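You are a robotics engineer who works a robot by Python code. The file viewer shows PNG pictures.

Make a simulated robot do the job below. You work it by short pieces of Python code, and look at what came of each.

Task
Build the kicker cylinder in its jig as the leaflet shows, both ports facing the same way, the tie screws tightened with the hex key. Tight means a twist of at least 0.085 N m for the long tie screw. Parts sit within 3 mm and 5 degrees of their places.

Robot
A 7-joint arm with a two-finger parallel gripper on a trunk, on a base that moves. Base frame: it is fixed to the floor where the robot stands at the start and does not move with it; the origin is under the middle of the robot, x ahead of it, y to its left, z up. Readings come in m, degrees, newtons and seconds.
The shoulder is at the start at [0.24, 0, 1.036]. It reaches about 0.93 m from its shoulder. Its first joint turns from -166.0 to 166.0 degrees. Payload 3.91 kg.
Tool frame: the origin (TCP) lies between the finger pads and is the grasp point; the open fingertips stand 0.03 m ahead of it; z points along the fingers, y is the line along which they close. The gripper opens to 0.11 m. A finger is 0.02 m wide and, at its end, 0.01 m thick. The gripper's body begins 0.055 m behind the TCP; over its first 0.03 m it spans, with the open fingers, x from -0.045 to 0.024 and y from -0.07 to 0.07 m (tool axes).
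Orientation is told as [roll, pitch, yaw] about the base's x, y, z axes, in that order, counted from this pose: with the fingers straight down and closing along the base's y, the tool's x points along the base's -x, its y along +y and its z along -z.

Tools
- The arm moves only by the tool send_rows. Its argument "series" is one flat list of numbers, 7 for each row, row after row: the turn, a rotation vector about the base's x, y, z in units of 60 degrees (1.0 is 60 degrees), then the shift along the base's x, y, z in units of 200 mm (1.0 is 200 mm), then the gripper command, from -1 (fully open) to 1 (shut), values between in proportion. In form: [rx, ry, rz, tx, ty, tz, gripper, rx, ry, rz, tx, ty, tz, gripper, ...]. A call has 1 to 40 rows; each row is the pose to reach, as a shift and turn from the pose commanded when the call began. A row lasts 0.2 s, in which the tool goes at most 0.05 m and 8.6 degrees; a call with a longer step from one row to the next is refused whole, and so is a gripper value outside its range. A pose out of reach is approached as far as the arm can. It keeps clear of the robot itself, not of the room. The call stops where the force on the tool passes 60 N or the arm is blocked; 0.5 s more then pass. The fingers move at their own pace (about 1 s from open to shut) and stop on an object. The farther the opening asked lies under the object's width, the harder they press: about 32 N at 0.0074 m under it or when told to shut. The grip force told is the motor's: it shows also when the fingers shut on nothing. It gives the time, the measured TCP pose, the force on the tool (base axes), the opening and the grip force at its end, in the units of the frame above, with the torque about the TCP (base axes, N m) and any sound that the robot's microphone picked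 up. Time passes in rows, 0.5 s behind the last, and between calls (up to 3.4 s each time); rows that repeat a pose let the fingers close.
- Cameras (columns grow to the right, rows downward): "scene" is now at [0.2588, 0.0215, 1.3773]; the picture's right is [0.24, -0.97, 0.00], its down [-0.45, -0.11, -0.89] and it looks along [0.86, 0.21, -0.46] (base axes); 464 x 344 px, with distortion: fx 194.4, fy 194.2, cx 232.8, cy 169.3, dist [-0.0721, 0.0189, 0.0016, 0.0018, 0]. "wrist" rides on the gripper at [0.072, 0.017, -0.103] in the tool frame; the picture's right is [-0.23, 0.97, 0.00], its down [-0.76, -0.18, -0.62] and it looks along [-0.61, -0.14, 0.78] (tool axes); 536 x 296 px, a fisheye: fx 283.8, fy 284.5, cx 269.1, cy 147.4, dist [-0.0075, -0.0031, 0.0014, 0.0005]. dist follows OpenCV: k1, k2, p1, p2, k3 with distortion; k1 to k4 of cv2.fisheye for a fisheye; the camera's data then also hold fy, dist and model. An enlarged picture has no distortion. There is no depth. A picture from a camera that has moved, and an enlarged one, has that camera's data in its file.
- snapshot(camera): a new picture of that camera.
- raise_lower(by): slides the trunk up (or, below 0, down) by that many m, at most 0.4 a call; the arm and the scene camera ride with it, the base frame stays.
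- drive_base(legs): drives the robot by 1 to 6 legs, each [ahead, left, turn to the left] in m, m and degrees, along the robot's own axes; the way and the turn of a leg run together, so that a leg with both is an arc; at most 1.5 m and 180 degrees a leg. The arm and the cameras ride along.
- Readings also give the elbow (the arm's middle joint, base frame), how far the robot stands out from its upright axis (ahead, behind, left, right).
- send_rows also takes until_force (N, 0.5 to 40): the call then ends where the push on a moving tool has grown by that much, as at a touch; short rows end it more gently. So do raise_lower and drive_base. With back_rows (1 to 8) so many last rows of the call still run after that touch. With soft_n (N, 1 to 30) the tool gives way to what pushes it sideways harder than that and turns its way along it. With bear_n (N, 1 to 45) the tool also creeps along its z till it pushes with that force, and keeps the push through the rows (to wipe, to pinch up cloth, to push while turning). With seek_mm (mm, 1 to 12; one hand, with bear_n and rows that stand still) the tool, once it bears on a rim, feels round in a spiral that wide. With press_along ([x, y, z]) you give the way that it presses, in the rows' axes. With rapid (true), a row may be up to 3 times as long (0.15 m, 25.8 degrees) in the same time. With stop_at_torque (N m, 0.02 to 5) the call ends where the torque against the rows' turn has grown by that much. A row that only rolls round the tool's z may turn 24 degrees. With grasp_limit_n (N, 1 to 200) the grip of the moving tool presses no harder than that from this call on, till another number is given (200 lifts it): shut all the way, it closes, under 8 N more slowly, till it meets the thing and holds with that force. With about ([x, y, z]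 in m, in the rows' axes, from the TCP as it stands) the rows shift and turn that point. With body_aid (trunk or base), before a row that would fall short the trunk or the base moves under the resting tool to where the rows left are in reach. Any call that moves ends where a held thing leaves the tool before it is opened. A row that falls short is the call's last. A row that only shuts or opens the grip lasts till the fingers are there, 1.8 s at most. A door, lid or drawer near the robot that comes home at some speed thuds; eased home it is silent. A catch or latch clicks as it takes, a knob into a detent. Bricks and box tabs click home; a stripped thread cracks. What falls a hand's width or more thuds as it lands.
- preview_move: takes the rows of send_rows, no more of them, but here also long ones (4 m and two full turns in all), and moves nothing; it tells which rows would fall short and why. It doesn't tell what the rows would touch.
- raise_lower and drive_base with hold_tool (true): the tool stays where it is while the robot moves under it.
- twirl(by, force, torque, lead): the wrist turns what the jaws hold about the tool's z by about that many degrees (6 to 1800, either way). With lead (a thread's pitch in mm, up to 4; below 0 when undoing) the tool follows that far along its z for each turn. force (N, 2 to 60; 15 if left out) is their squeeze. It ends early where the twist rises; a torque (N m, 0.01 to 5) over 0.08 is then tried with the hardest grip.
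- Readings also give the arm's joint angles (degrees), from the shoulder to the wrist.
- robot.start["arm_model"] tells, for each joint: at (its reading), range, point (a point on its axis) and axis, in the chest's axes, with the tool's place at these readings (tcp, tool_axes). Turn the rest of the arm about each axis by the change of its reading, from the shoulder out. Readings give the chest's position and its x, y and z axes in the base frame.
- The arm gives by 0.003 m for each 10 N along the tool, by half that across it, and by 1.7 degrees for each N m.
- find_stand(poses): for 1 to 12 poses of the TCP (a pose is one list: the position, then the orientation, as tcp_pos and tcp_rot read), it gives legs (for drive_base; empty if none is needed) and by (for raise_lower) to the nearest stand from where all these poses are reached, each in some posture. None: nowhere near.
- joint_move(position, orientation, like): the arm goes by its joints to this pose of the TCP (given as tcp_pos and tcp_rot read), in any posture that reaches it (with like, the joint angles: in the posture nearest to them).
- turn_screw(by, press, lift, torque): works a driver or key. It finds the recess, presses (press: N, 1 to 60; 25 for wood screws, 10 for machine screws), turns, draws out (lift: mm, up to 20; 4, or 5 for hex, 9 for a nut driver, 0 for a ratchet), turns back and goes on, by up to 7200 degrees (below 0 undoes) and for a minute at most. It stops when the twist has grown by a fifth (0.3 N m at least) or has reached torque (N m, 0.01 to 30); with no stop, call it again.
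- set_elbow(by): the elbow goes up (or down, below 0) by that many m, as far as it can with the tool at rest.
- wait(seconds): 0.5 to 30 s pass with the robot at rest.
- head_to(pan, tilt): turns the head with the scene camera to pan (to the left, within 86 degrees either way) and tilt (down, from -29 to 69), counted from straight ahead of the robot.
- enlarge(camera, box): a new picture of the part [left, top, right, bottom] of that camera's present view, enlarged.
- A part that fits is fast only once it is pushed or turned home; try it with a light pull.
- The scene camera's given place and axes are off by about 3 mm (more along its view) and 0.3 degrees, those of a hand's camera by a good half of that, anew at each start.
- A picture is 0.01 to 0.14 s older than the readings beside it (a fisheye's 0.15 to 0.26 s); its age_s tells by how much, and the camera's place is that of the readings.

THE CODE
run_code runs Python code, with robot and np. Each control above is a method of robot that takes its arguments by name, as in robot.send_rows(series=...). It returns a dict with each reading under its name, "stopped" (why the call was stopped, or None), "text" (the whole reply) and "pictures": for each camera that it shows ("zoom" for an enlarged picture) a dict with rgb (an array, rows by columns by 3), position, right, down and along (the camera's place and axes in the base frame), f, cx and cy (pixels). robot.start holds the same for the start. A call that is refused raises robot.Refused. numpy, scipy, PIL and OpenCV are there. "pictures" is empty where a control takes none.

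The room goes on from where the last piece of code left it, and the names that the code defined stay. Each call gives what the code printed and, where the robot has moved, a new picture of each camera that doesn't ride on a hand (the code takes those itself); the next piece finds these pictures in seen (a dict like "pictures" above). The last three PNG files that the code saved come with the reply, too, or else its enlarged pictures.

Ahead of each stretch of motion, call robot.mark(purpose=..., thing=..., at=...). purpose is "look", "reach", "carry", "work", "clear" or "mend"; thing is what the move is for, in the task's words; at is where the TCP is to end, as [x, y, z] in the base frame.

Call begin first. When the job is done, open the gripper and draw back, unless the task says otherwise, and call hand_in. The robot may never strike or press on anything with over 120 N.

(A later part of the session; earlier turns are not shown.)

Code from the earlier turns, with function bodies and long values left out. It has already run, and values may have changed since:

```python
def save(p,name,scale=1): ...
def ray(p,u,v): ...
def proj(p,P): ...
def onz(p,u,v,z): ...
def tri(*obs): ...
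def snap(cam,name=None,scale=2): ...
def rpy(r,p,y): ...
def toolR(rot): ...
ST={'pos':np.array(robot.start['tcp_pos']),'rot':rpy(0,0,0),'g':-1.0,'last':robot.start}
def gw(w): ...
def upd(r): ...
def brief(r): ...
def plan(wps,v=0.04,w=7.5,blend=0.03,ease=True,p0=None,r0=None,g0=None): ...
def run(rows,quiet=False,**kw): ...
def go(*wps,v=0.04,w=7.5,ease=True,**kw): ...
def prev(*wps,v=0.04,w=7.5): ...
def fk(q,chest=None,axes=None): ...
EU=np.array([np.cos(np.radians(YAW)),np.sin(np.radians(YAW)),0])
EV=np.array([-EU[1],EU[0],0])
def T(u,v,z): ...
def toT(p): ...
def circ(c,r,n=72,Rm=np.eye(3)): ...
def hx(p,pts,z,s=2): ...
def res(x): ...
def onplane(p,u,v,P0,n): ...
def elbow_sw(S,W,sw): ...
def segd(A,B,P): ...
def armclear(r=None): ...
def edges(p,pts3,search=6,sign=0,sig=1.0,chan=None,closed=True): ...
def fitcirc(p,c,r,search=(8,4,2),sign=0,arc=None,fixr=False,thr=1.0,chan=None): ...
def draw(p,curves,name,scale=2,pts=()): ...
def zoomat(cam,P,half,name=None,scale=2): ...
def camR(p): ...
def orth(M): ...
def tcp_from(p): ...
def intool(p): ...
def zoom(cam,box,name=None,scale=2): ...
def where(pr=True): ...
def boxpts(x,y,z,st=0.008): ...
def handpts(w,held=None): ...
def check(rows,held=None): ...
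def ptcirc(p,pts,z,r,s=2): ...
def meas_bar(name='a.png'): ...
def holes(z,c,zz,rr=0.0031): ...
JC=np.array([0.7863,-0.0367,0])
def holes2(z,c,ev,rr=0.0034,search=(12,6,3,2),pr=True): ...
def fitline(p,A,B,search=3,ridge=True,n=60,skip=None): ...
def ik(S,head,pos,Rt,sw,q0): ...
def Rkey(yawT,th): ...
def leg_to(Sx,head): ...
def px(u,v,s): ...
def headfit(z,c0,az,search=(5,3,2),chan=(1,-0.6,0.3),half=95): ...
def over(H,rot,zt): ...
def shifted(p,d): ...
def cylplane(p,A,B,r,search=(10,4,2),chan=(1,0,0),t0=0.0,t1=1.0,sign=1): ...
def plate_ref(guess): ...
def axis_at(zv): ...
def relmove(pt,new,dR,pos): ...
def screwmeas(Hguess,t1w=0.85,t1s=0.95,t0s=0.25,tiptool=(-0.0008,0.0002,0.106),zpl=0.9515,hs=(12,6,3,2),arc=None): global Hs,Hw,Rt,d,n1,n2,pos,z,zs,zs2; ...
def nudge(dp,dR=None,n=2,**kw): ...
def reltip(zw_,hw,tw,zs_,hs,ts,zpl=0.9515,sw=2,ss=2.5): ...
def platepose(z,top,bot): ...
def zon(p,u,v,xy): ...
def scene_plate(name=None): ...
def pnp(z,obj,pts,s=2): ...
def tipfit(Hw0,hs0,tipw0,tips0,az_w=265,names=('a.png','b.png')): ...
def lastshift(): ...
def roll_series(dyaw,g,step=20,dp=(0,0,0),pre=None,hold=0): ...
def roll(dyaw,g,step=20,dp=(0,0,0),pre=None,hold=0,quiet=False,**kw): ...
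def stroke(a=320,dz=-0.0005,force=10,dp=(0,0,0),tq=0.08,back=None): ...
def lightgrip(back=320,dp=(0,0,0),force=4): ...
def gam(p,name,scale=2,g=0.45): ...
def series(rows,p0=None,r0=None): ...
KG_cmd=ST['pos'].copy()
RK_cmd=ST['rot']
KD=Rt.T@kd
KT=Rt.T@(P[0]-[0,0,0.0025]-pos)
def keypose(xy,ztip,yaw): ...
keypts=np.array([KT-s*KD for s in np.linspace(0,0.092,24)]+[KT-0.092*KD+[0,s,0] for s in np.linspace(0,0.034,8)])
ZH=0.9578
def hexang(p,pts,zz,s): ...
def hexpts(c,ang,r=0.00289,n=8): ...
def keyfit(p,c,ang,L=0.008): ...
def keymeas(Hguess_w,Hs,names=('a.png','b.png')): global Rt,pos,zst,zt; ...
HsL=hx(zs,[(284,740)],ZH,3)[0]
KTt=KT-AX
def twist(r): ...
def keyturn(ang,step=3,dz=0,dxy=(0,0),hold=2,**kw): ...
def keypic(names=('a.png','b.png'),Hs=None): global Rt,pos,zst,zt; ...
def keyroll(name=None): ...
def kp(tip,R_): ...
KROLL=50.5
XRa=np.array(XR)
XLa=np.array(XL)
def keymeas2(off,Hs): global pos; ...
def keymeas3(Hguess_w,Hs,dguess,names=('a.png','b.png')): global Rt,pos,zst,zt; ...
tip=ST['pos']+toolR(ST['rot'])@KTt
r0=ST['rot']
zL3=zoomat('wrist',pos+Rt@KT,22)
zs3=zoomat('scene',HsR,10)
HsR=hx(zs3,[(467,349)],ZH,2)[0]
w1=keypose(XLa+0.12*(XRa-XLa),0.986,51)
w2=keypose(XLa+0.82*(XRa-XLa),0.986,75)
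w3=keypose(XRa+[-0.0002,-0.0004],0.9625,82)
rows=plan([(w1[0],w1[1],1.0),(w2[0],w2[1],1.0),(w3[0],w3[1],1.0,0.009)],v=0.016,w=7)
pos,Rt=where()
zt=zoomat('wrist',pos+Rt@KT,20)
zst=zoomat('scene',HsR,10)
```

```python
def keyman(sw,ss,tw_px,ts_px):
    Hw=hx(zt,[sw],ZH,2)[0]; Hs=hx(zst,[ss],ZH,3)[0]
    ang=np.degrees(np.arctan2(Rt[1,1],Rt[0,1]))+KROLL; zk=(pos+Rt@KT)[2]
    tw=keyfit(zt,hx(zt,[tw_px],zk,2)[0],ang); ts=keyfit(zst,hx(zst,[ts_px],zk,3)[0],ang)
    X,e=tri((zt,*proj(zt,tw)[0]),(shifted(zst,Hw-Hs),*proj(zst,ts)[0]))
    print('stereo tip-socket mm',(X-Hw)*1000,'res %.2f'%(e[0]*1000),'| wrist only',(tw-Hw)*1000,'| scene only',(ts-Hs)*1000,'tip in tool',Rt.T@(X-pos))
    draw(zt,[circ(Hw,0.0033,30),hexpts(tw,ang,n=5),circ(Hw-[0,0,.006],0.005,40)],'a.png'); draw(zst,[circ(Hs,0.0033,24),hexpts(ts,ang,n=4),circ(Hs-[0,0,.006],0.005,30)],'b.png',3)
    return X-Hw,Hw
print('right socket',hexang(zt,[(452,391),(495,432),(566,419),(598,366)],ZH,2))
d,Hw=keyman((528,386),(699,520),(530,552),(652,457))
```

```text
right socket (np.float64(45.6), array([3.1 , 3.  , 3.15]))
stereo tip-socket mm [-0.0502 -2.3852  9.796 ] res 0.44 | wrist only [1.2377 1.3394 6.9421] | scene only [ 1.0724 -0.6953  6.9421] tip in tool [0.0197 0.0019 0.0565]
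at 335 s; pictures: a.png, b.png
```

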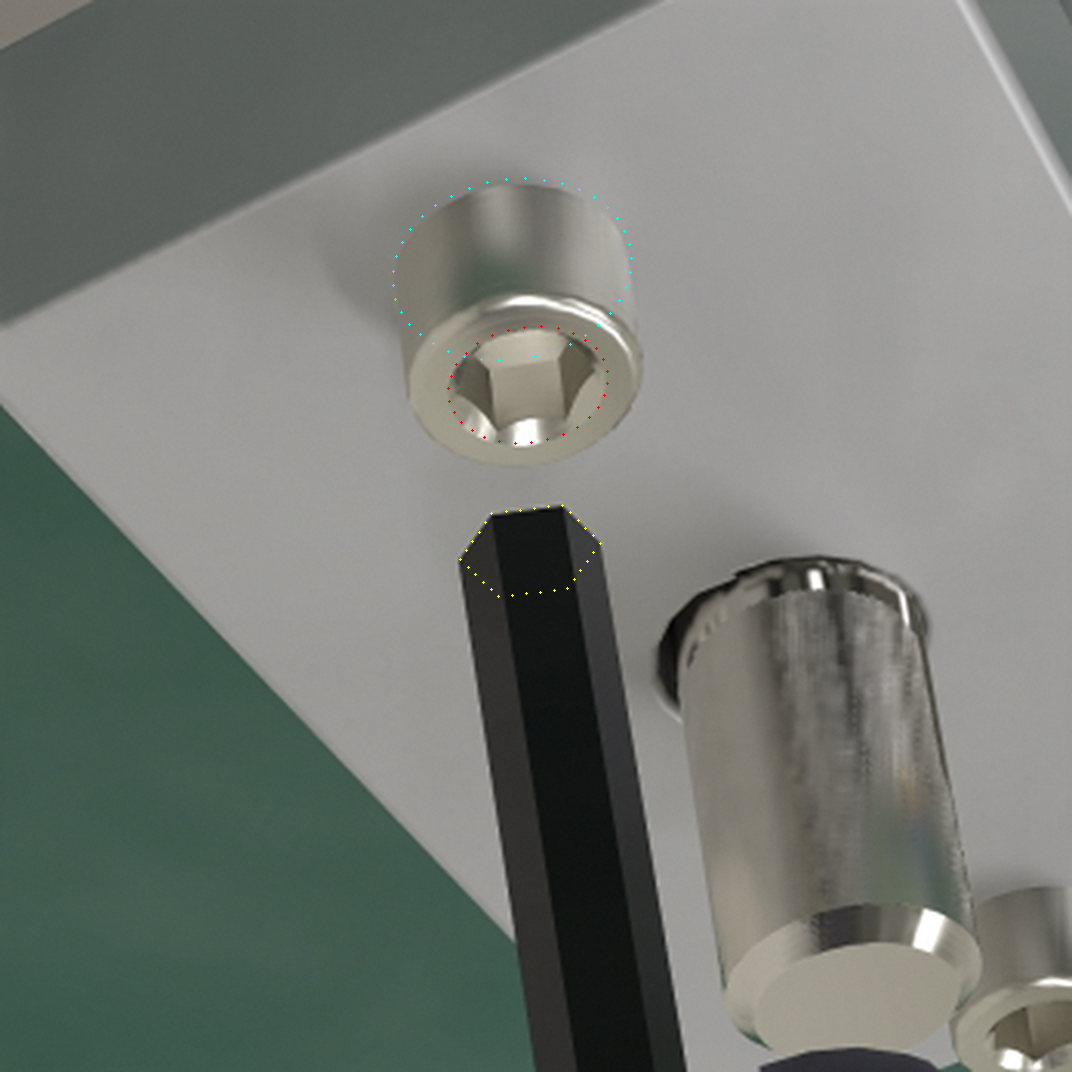

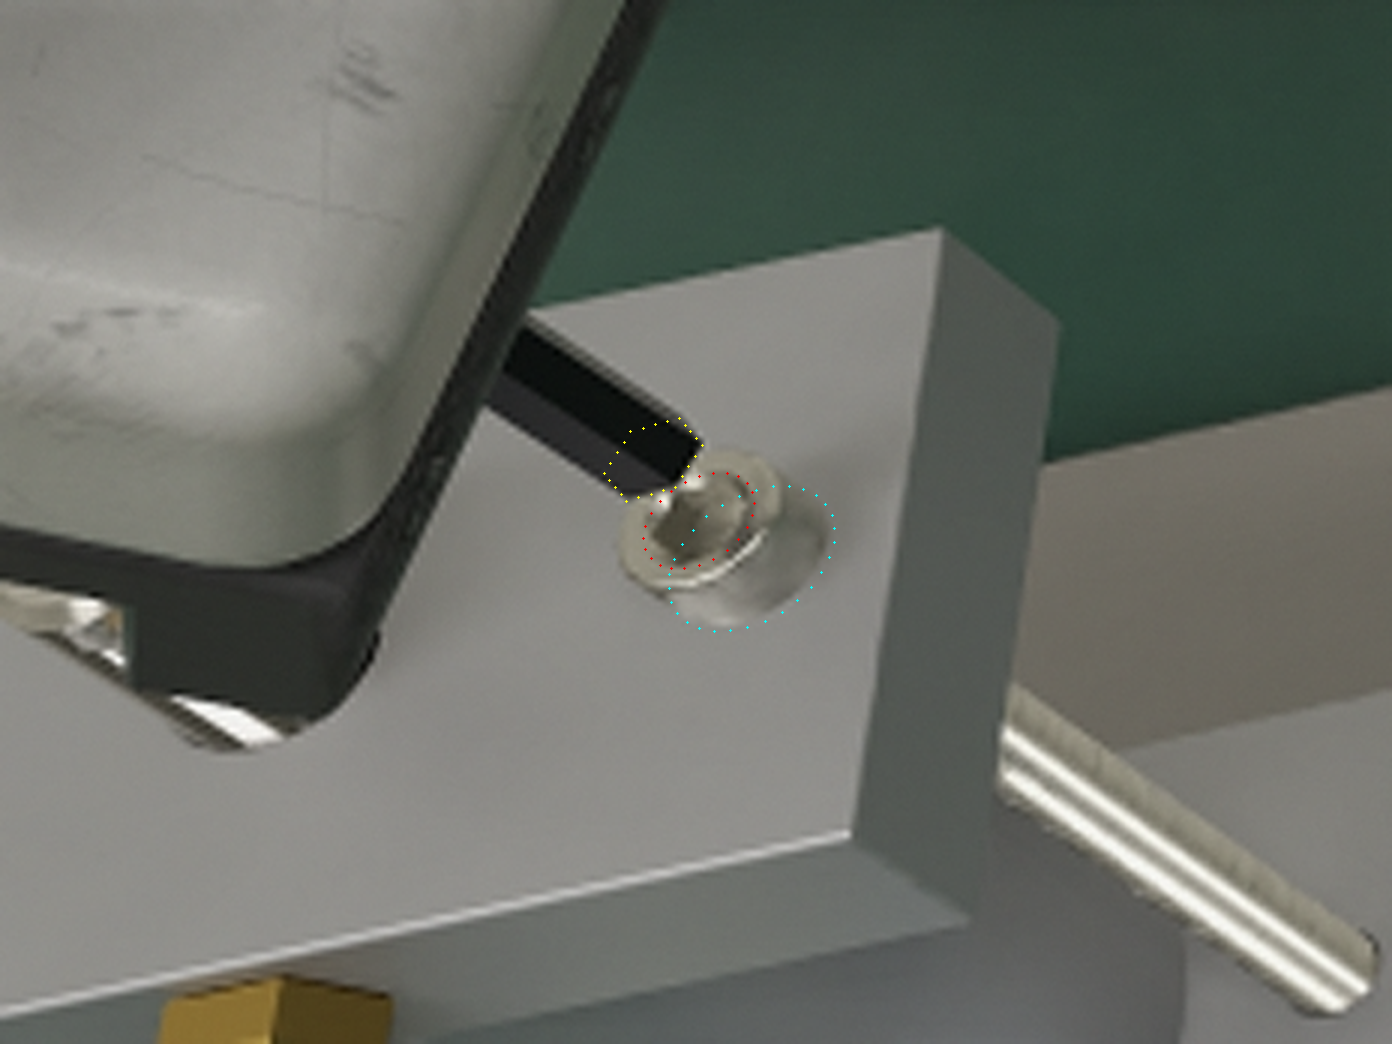

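```python
robot.mark(purpose='work',thing='right tie screw with the hex key',at=[float(x) for x in ST['pos']+[-0.0008,0.0003,-0.009]])
tip=ST['pos']+toolR(ST['rot'])@KTt; r0=ST['rot']
rows=[]
for f in [0.4,0.75,0.93,1.0]:
    R_=rpy(0,0,1.0*f)*r0; rows.append((kp(tip+f*np.array([-0.0008,0.0003,-0.0048]),R_),R_,1.0))
r=run(rows)
pos,Rt=where(); zt=zoomat('wrist',pos+Rt@KT,20); zst=zoomat('scene',HsR,10); gam(zt,'a.png',2,0.8); gam(zst,'b.png',3,0.8)
```

```text
stopped: None | time_s=335.9 tcp_pos=[0.7858, -0.081, 1.0222] tcp_rot=[-0.2, -31.6, 82.8] wrist_force=[-0.7, 1.0, -0.5] ft_torque=[0.01, -0.02, 0.01] gripper_width=0.0044 grasp_force=32.5 joint angles=[-89.6, 107.1, 91.2, 138.1, 108.4, 89.2, 64.8] elbow=[0.4487, -0.0472, 1.2722]
   extra: {"joints allow a turn about the tool's z of": [40.0, -250.0], 'stops so far': 1}
true tcp [ 0.786  -0.0803  1.0217] table [ 0.7665 -0.1916  1.0217] rot [ -0.0701 -31.5931  82.8237] | cmd [ 0.7864 -0.0811  1.0205] [  0.     -31.8952  83.    ]
at 336 s; pictures: scene, a.png, b.png
```

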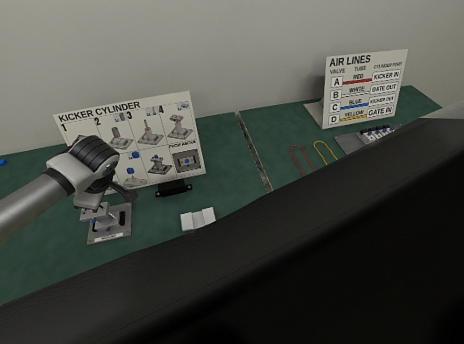

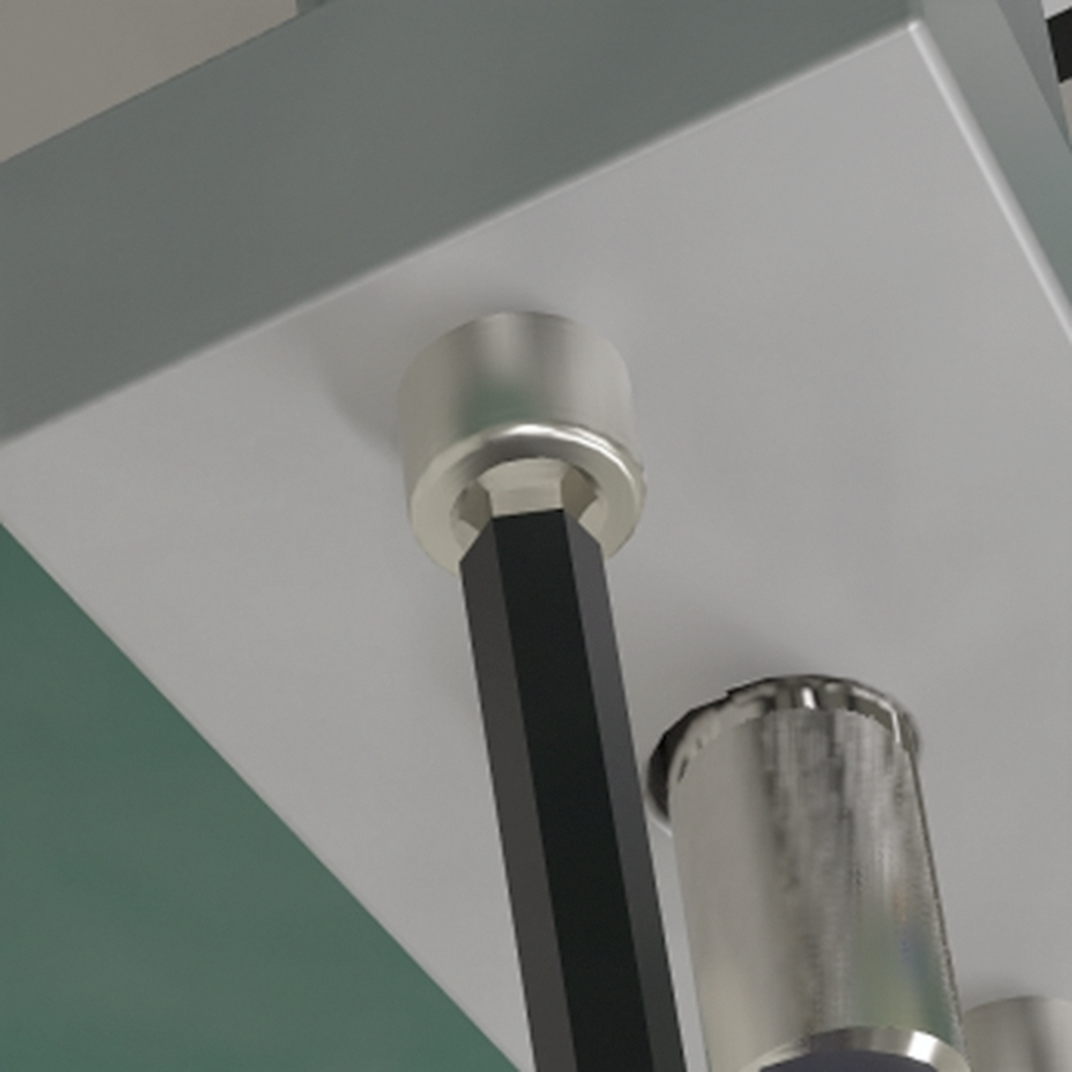

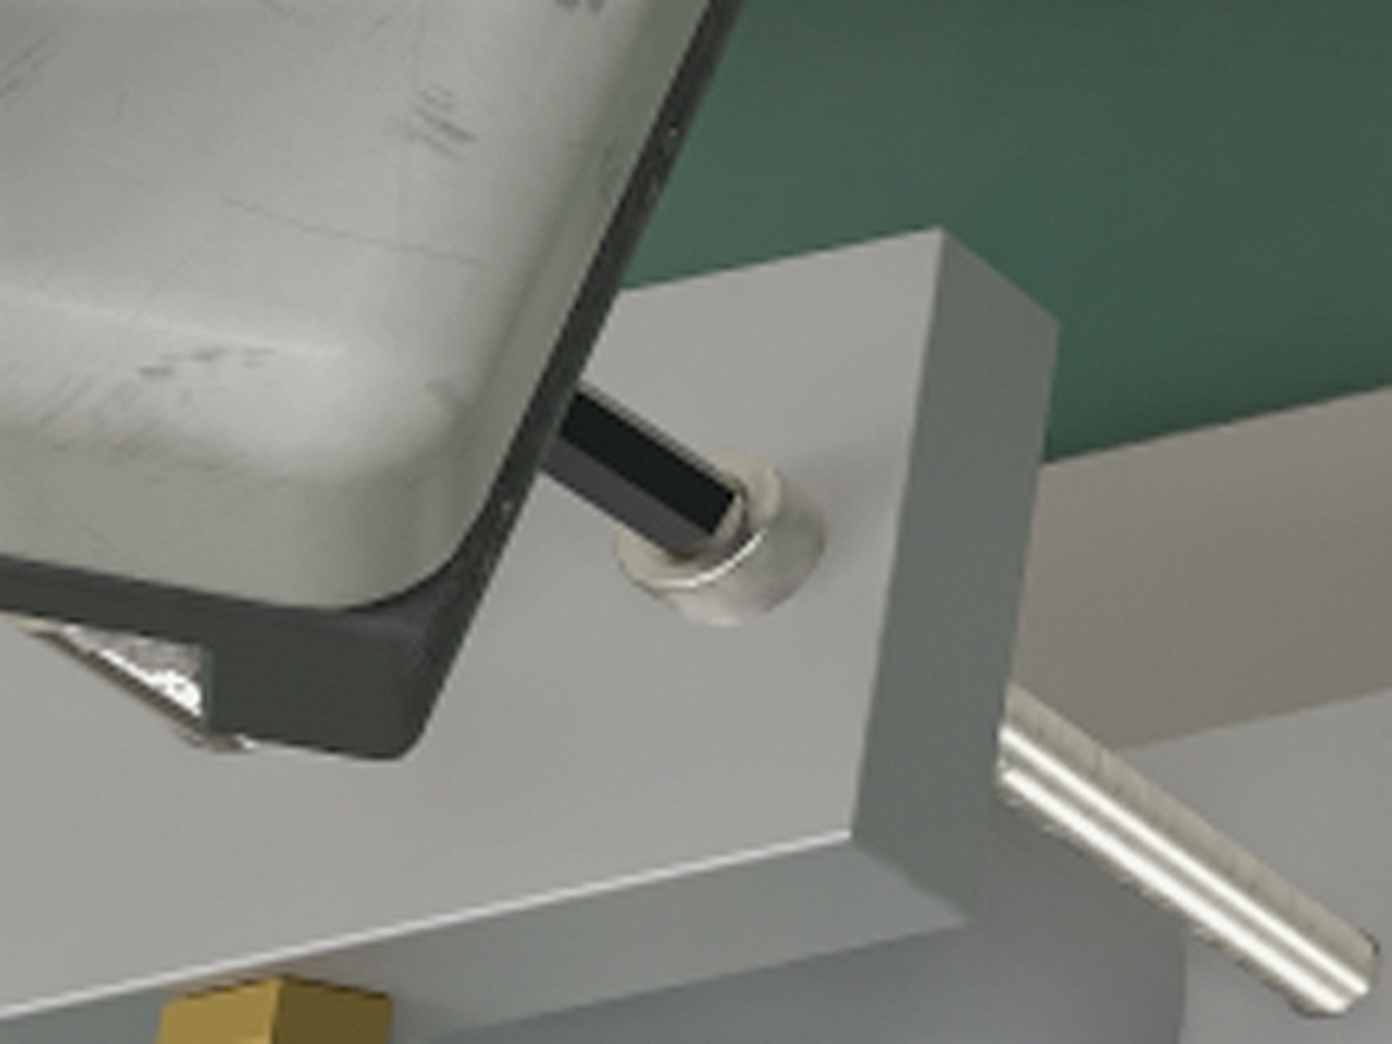

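```python
d,Hw=keyman((530,514),(699,517),(530,553),(688,512))
```

```text
stereo tip-socket mm [-0.045  -0.1424  1.7191] res 0.37 | wrist only [ 0.0215 -0.7164  2.5641] | scene only [-0.8126 -0.943   2.5641] tip in tool [0.0179 0.0013 0.062 ]
at 336 s; pictures: a.png, b.png
```

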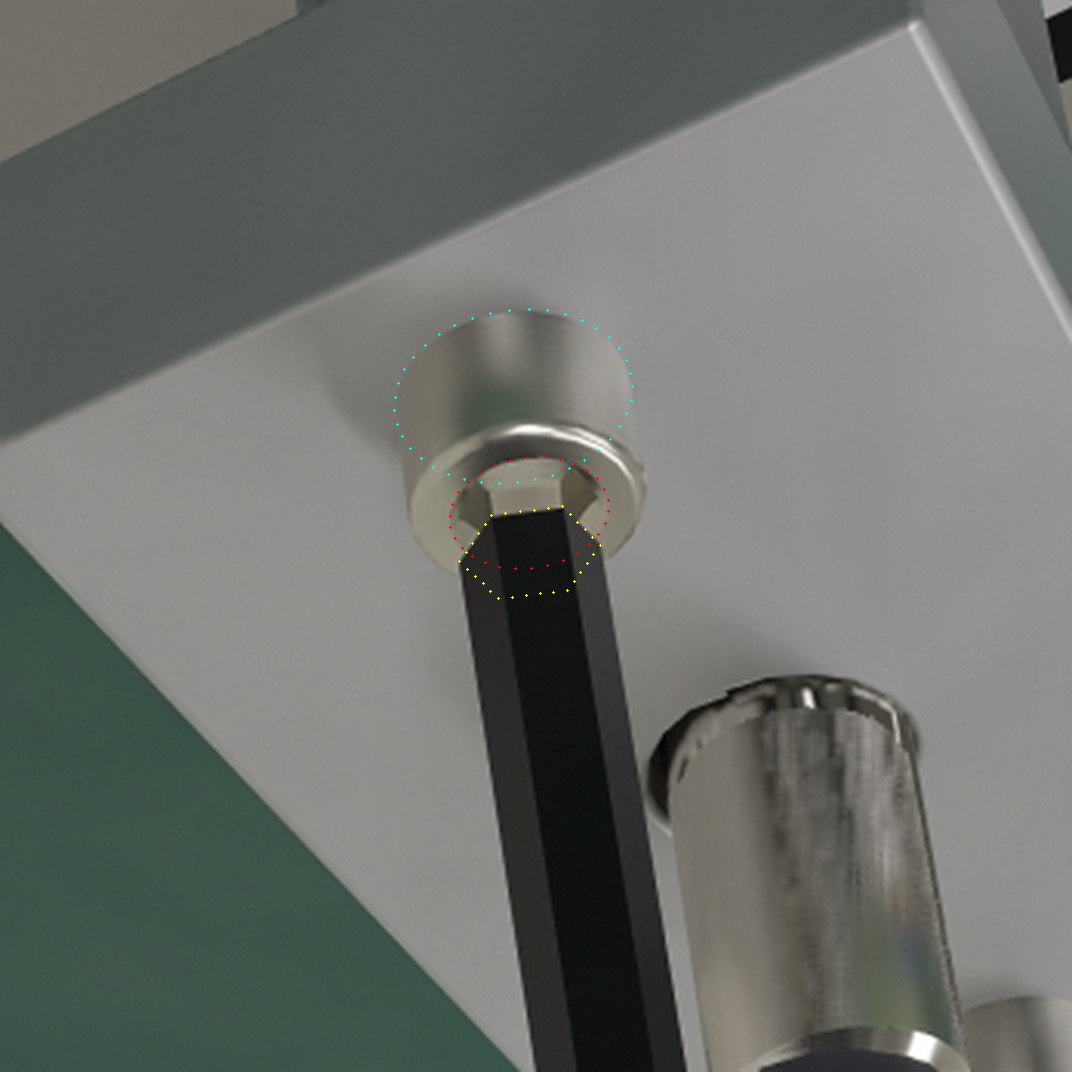

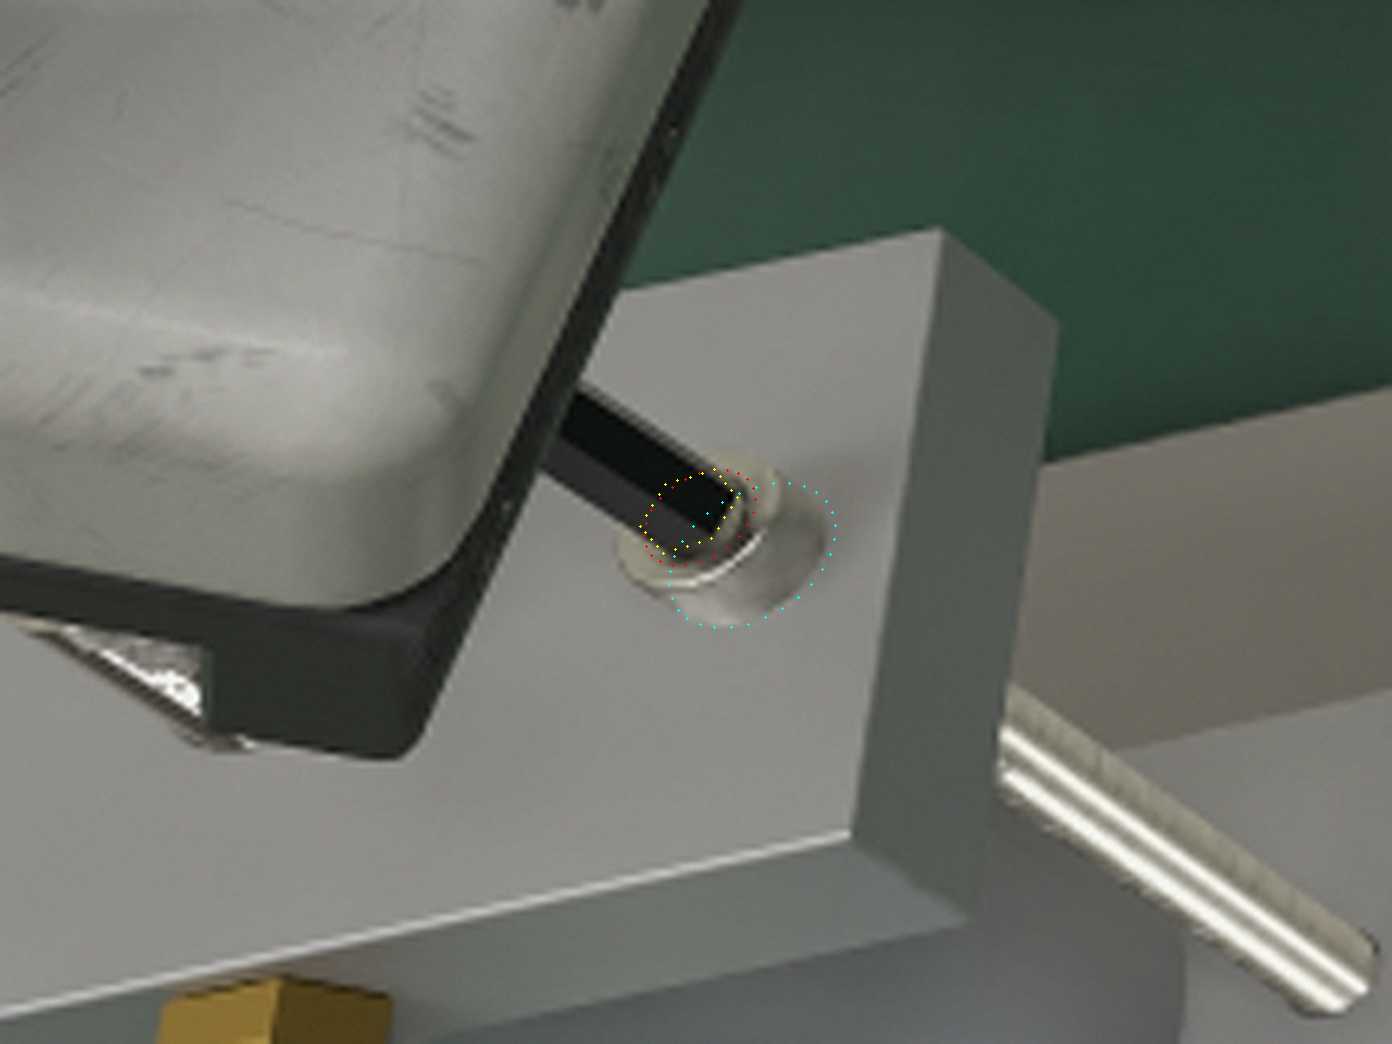

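```python
p0=ST['pos'].copy(); r0=ST['rot']
rows=[(p0+[0.0,0.0002,-0.001*k],r0,1.0) for k in range(1,9)]
r=run(rows,until_force=5)
print('twist',twist(r))
if r['tcp_pos'][2]<1.0182:
    r=keyturn(7,step=1.4,dz=-0.0002,hold=3,stop_at_torque=0.18)
keypic(Hs=HsR); keyroll()
```

```text
stopped: stopped in row 8: the force on the tool changed by as much as was asked; the commanded pose now lies on the row's line, as far along as the tool got | time_s=338.2 tcp_pos=[0.7879, -0.0792, 1.0184] tcp_rot=[-0.3, -31.6, 82.8] wrist_force=[-0.5, 0.3, 0.5] ft_torque=[0.02, 0.02, -0.05] gripper_width=0.0044 grasp_force=32.0 joint angles=[-89.4, 106.9, 92.1, 138.1, 109.3, 88.9, 64.4] elbow=[0.4491, -0.0474, 1.2743]
   extra: {"joints allow a turn about the tool's z of": [40.0, -250.0], 'stops so far': 1, 'stopped in row 8': "the force on the tool changed by as much as was asked; the commanded pose now lies on the row's line, as far along as the tool got"}
twist -0.05853094570391682
true tcp [ 0.7875 -0.0787  1.0166] table [ 0.7682 -0.1902  1.0166] rot [ -0.1136 -31.6079  82.7825] | cmd [ 0.7879 -0.0792  1.0184] [ -0.3 -31.6  82.8]
edges mm [(-2.95, 0.21), (-1.35, 0.12), (1.55, 0.17), (2.8, 0.16), (3.25, 0.01), (3.7, 0.01)]
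at 338 s; pictures: scene, a.png, b.png
```

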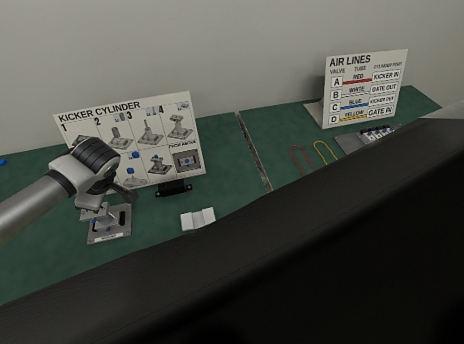

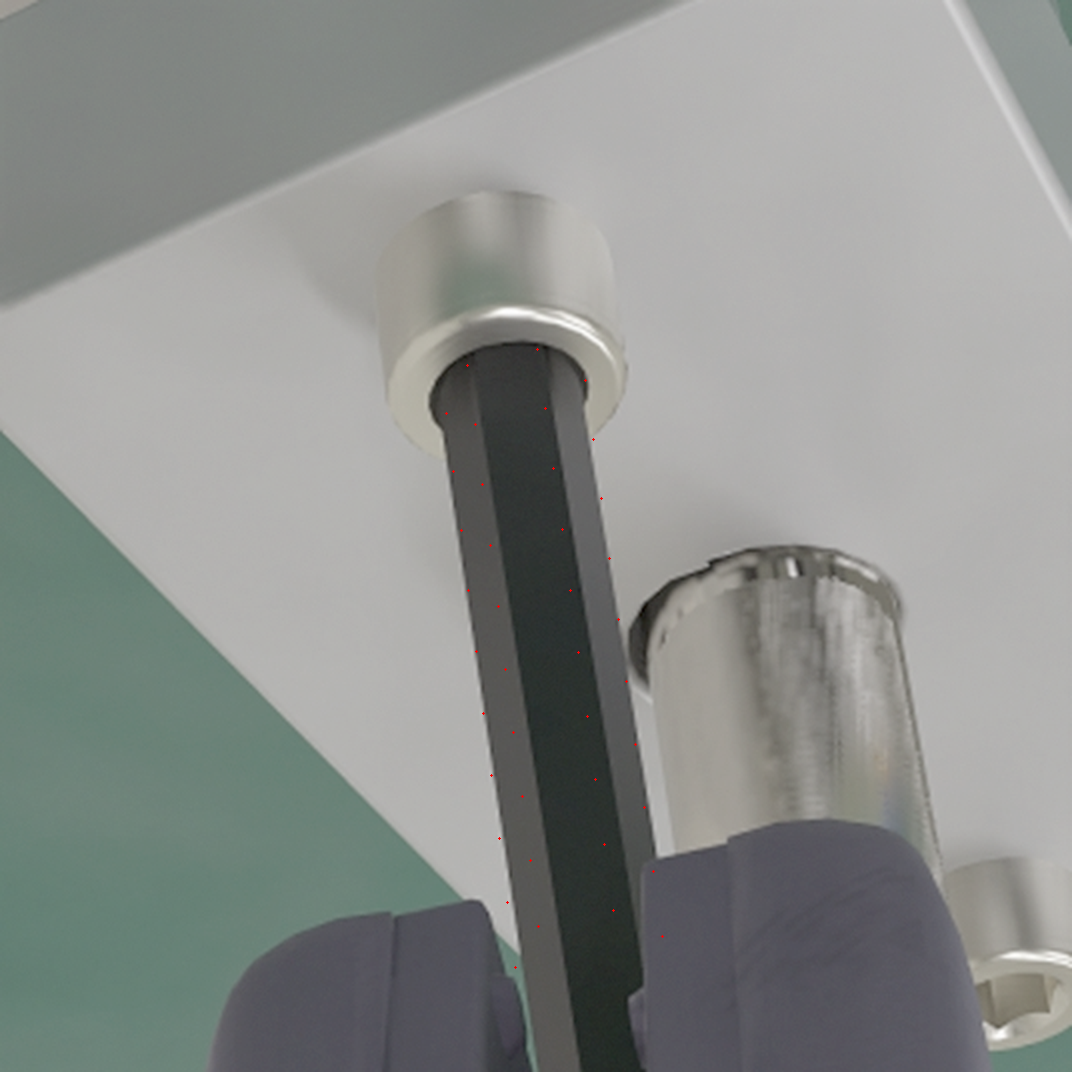

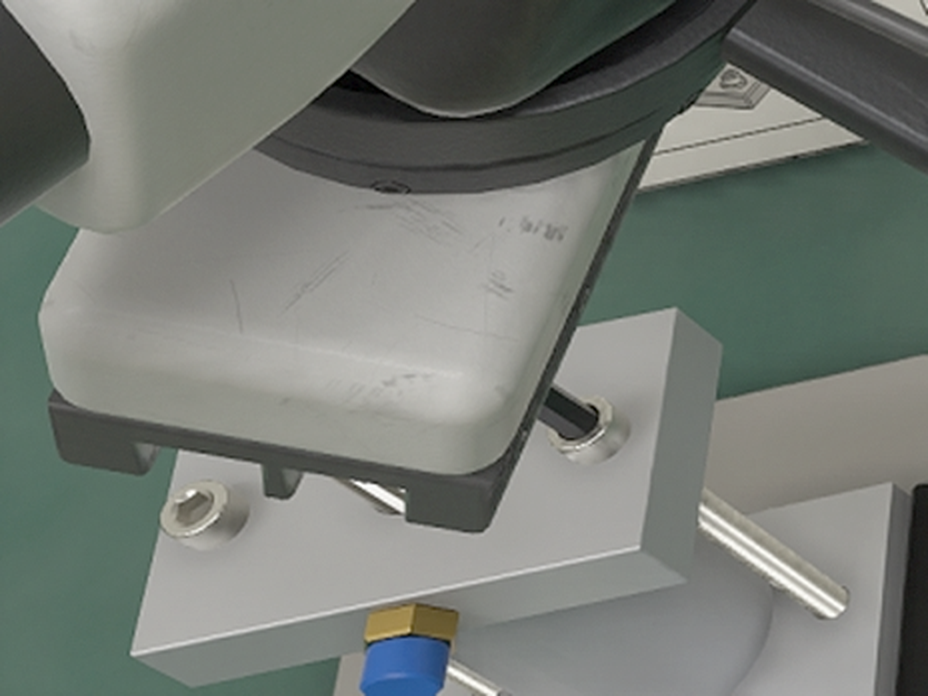

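```python
r=keyturn(6,step=1.5,dz=-0.0002,hold=3,stop_at_torque=0.26)
keyroll()
```

```text
stopped: None | time_s=340.5 tcp_pos=[0.7848, -0.0808, 1.0179] tcp_rot=[0.0, -31.8, 77.0] wrist_force=[0.6, -0.8, -0.6] ft_torque=[0.03, 0.04, 0.17] gripper_width=0.0044 grasp_force=31.9 joint angles=[-91.8, 106.9, 91.8, 139.7, 110.9, 85.9, 70.0] elbow=[0.435, -0.0507, 1.2722]
   extra: {'mean force': [0.54, -0.59, -0.31], "joints allow a turn about the tool's z of": [40.0, -250.0], 'stops so far': 1}
twist about key 0.181
edges mm [(-3.05, 0.21), (-1.5, 0.12), (1.4, 0.15), (2.7, 0.16)]
at 341 s; pictures: scene, 780_zoom.png
```

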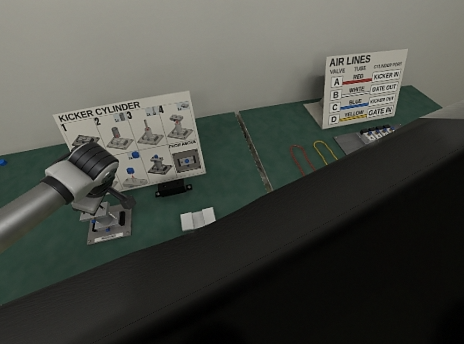

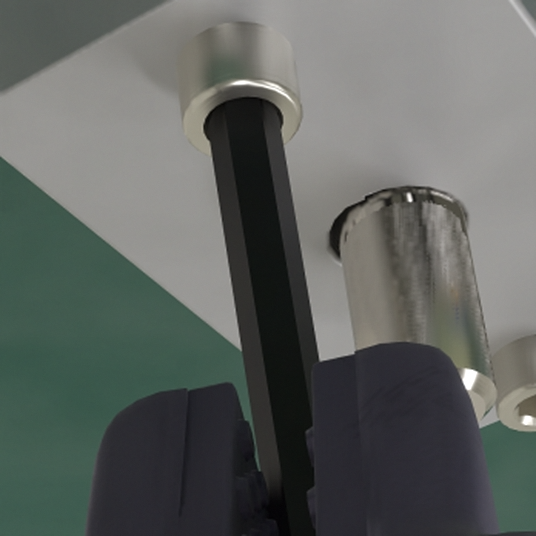

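```python
tip=ST['pos']+toolR(ST['rot'])@KTt; r0=ST['rot']
rowsA=[]
for a,dz in [(2,0),(4,0),(4,0.001),(4,0.003),(4,0.007),(4,0.014)]:
    R_=rpy(0,0,a)*r0; rowsA.append((kp(tip+[0,0,dz],R_),R_,1.0))
pA,rA,_=rowsA[-1]
rowsB=plan([(T(0.765,-0.30,1.06),rpy(0,-7,48),1.0),(T(0.735,-0.43,1.0),rpy(0,24,-32),1.0),(np.array(KG_cmd)+[0,0,0.02],RK_cmd,1.0)],v=0.04,w=7.8,p0=pA,r0=rA)
check(rowsA+rowsB,keypts); check(rowsB[3:],keypts)
print(robot.preview_move(series=series(rowsA+rowsB)[:280])['text'])
zr=zoomat('scene',T(0.705,-0.435,0.86),28); gam(zr,'a.png',2,0.8)
```

```text
32 rows; clearances {'leaflet': 0.131, 'assy': 0.005, 'block': 0.081}
23 rows; clearances {'leaflet': 0.131, 'assy': 0.072, 'block': 0.081}
every row is in reach
at 341 s; pictures: scene, a.png
```

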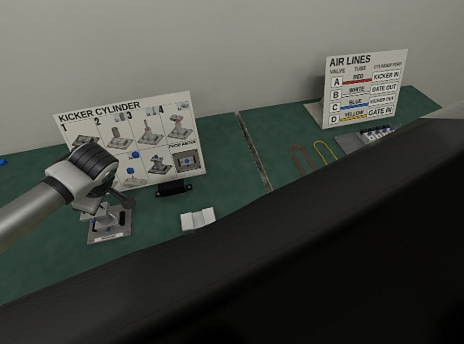

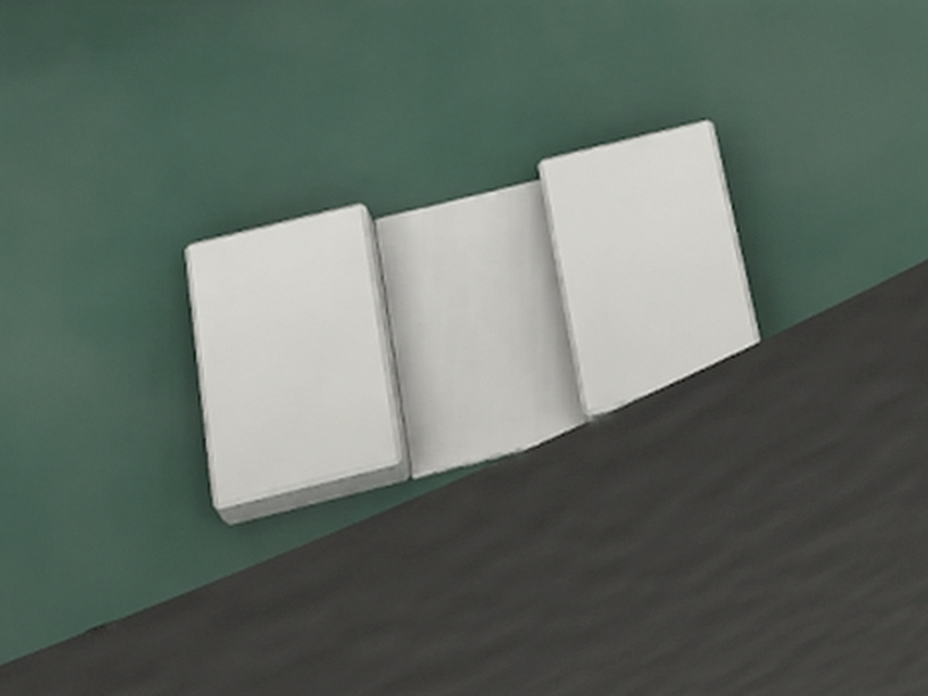

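```python
print([np.round(toT(x),4) for x in hx(zr,[(186,247),(364,204),(215,508),(540,162),(712,120)],0.8605,2)])
robot.mark(purpose='carry',thing='hex key back to its rest',at=[float(x) for x in KG_cmd])
r=run(rowsA+rowsB)
pos,Rt=where()
p=snap('wrist'); gam(p,'a.png',2,0.8)
zr=zoomat('scene',T(0.705,-0.435,0.87),28); gam(zr,'b.png',2,0.8)
zk=zoomat('wrist',pos+Rt@(KT-0.015*KD),60); gam(zk,'c.png',2,0.8)
print('key tip',toT(pos+Rt@KTt),'bend',toT(pos+Rt@(KTt-0.0915*KD)))
```

```text
[array([ 0.74  , -0.3824,  0.8605]), array([ 0.7399, -0.4188,  0.8605]), array([ 0.685 , -0.3822,  0.8605]), array([ 0.7397, -0.4553,  0.8605]), array([ 0.7397, -0.4916,  0.8605])]
stopped: None | time_s=347.3 tcp_pos=[0.7502, -0.3501, 0.8982] tcp_rot=[0.0, 57.7, -82.7] wrist_force=[-0.5, 0.5, 0.0] ft_torque=[-0.04, -0.01, -0.01] gripper_width=0.0044 grasp_force=32.2 joint angles=[-8.4, 104.6, 130.3, 137.1, 85.4, 104.8, 156.0] elbow=[0.8472, -0.2487, 1.2393]
   extra: {"joints allow a turn about the tool's z of": [10.0, -330.0], 'stops so far': 1}
true tcp [ 0.7513 -0.3481  0.8993] table [ 0.694  -0.4517  0.8993] rot [ -0.0559  57.59   -82.6392] | cmd [ 0.7515 -0.3488  0.8989] [ -0.679   57.9996 -82.9136]
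key tip [ 0.6947 -0.3891  0.8826] bend [ 0.6928 -0.4805  0.8834]
at 347 s; pictures: scene, a.png, b.png, c.png
```

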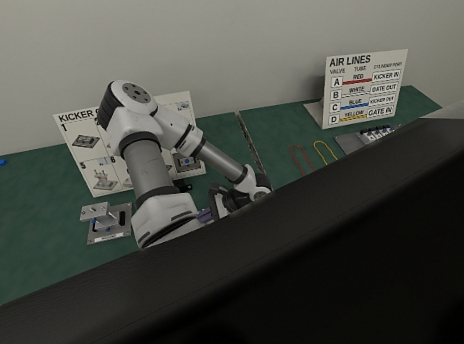

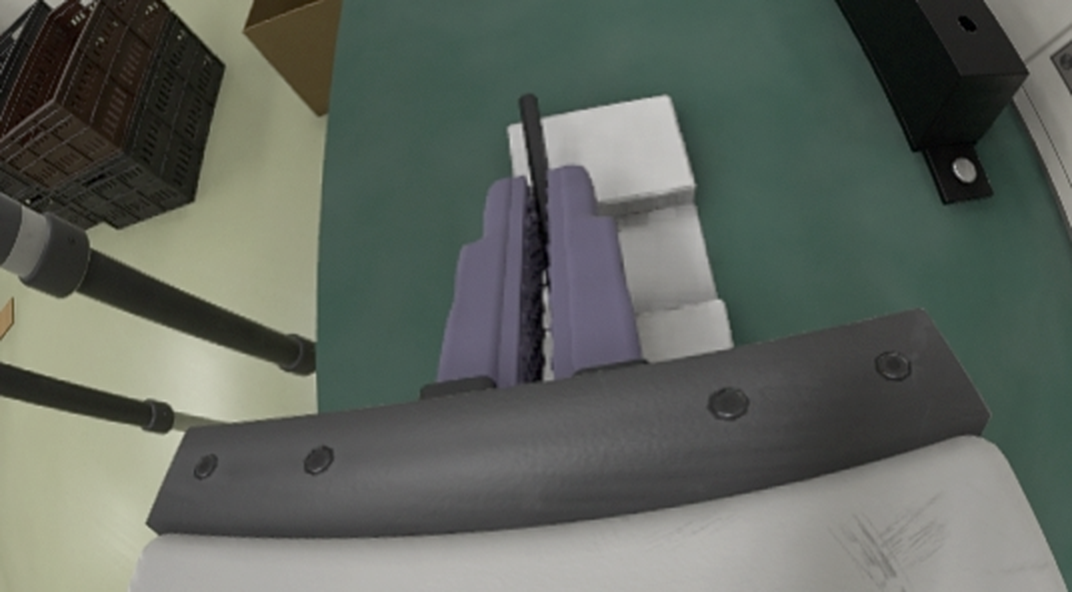

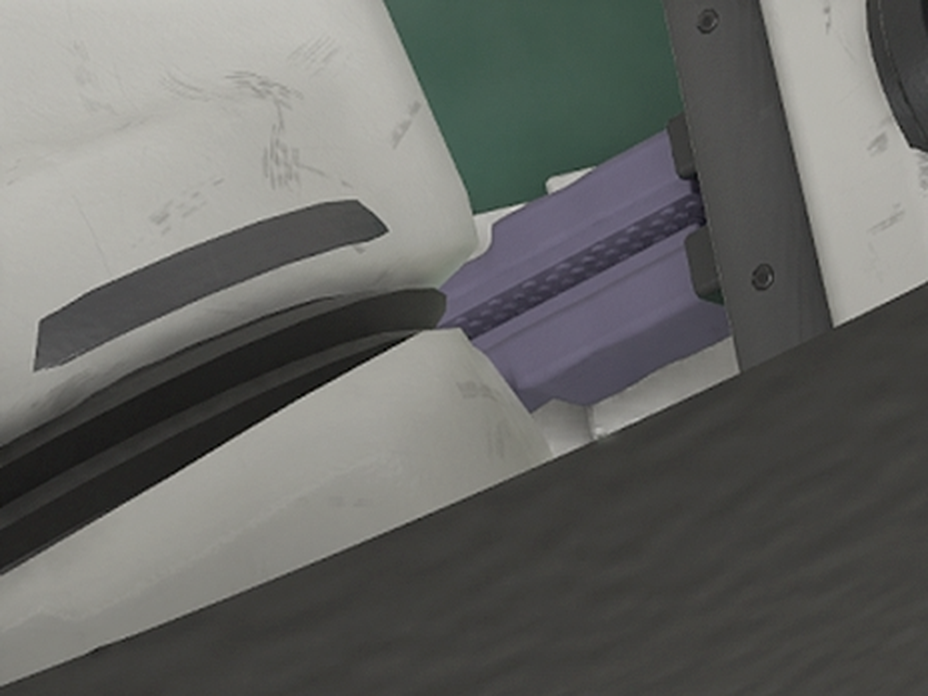

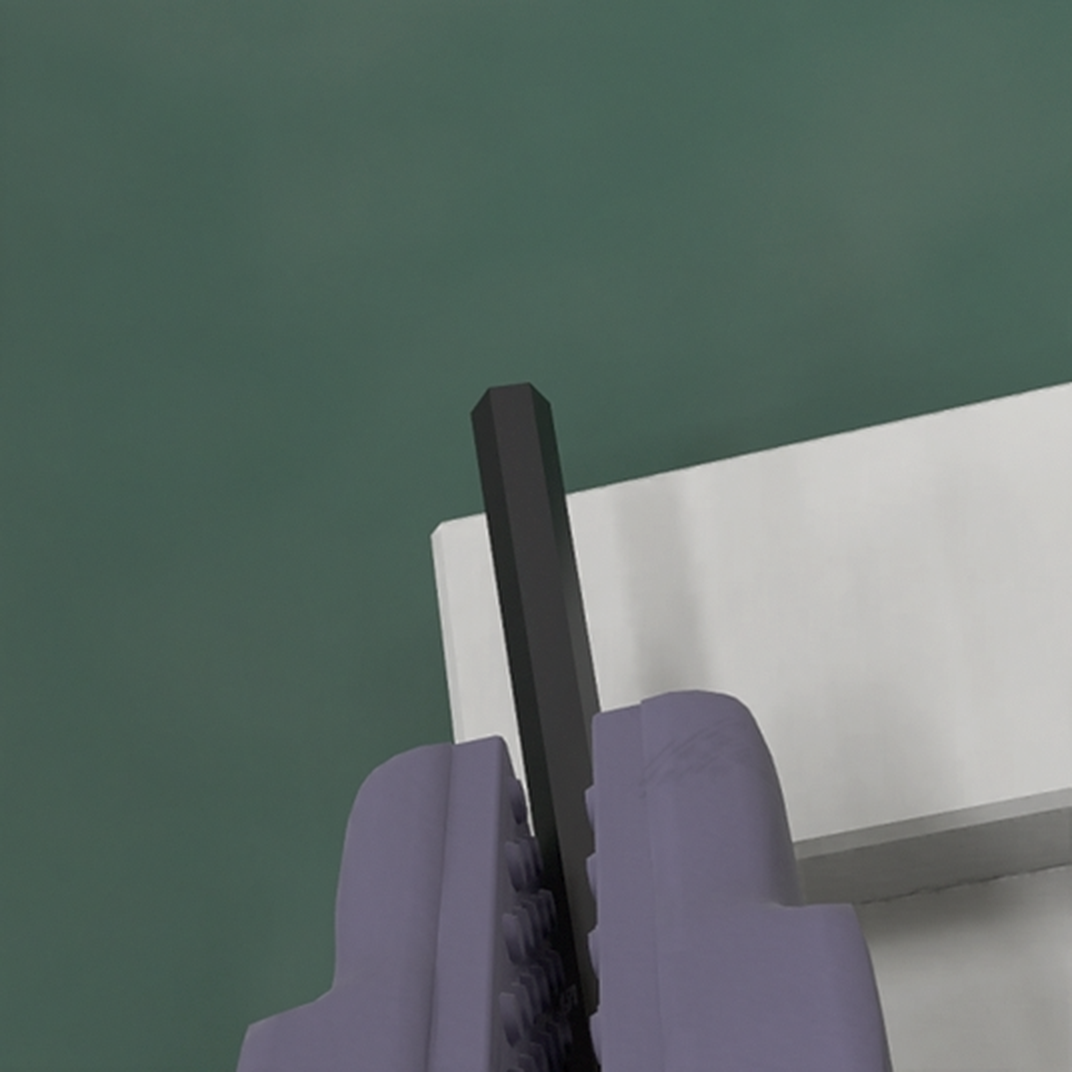

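```python
print([np.round(toT(x),4) for x in hx(zk,[(440,523),(1000,800)],0.8605,2)])
p0=ST['pos'].copy(); r0=ST['rot']
rows=[(p0+0.002*np.array(EU)*min(1,k/3)+[0,0,-dz],r0,1.0) for k,dz in enumerate([0.004,0.009,0.013,0.016,0.018,0.0195,0.021,0.022,0.023],1)]
r=run(rows,until_force=3)
pos,Rt=where()
zk=zoomat('wrist',pos+Rt@(KT-0.025*KD),70); gam(zk,'c.png',2,0.8)
print('key tip',toT(pos+Rt@KTt),'bend',toT(pos+Rt@(KTt-0.0915*KD)))
```

```text
[array([ 0.6863, -0.3826,  0.8605]), array([ 0.7255, -0.4188,  0.8605])]
stopped: stopped in row 6: the force on the tool changed by as much as was asked; the commanded pose now lies on the row's line, as far along as the tool got | time_s=349.0 tcp_pos=[0.7523, -0.3504, 0.8836] tcp_rot=[-0.1, 57.7, -82.7] wrist_force=[-0.2, 0.5, -0.3] ft_torque=[0.0, 0.01, -0.04] gripper_width=0.0044 grasp_force=32.1 joint angles=[-7.4, 102.7, 132.1, 135.4, 87.0, 104.2, 155.9] elbow=[0.8491, -0.2535, 1.2236]
   extra: {"joints allow a turn about the tool's z of": [10.0, -330.0], 'stops so far': 1, 'stopped in row 6': "the force on the tool changed by as much as was asked; the commanded pose now lies on the row's line, as far along as the tool got"}
true tcp [ 0.752  -0.3496  0.8835] table [ 0.6944 -0.4533  0.8835] rot [ -0.1301  57.6313 -82.6806] | cmd [ 0.7523 -0.3504  0.8836] [ -0.1  57.7 -82.7]
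key tip [ 0.6951 -0.3907  0.8669] bend [ 0.6932 -0.4821  0.8676]
at 349 s; pictures: scene, c.png
```

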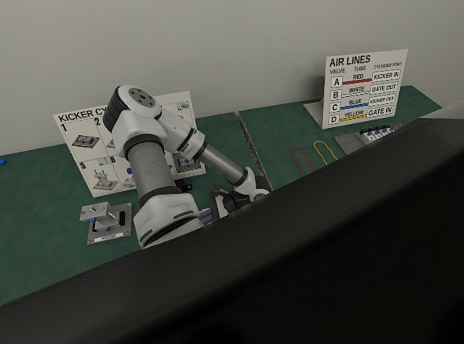

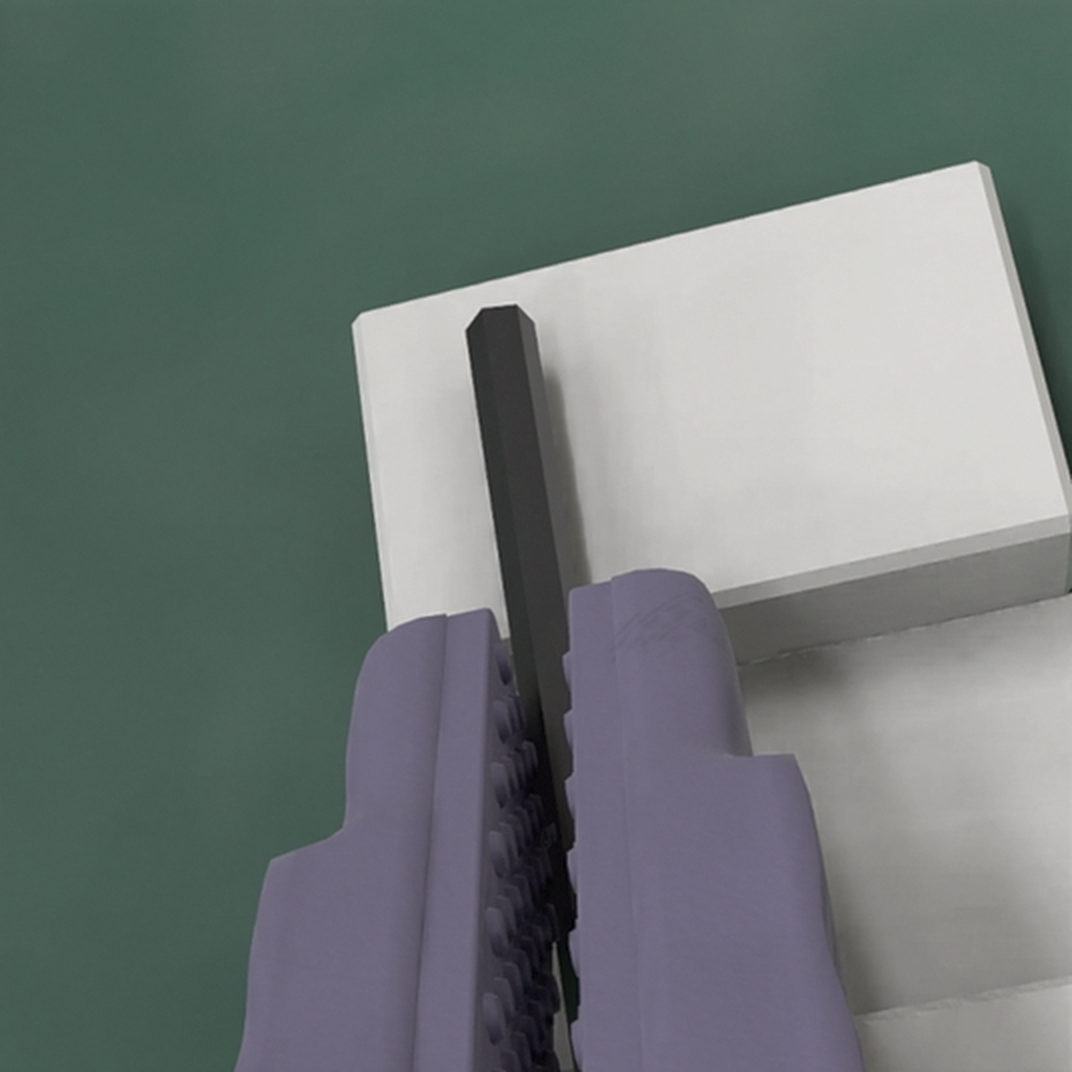

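```python
p0=ST['pos'].copy(); r0=ST['rot']
rows=[(p0+0.001*np.array(EV)+0.0005*np.array(EU)+[0,0,-0.001*k],r0,1.0) for k in range(1,7)]
r=run(rows,until_force=4)
pos,Rt=where()
zk=zoomat('wrist',pos+Rt@(KT-0.025*KD),70); gam(zk,'c.png',2,0.8)
print('key tip',toT(pos+Rt@KTt),'bend',toT(pos+Rt@(KTt-0.0915*KD)))
```

```text
stopped: stopped in row 4: the force on the tool changed by as much as was asked; the commanded pose now lies on the row's line, as far along as the tool got | time_s=350.2 tcp_pos=[0.7525, -0.3478, 0.8832] tcp_rot=[-0.1, 57.7, -82.7] wrist_force=[-1.1, 0.9, 0.3] ft_torque=[0.02, 0.01, 0.01] gripper_width=0.0044 grasp_force=32.3 joint angles=[-7.6, 102.8, 132.2, 135.4, 87.2, 104.1, 156.0] elbow=[0.8535, -0.2529, 1.2268]
   extra: {"joints allow a turn about the tool's z of": [10.0, -330.0], 'stops so far': 1, 'stopped in row 4': "the force on the tool changed by as much as was asked; the commanded pose now lies on the row's line, as far along as the tool got"}
true tcp [ 0.7529 -0.3468  0.8828] table [ 0.6958 -0.4507  0.8828] rot [ -0.1046  57.6971 -82.5717] | cmd [ 0.7525 -0.3478  0.8832] [ -0.1  57.7 -82.7]
key tip [ 0.6964 -0.388   0.8662] bend [ 0.6946 -0.4795  0.8669]
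at 350 s; pictures: scene, c.png
```

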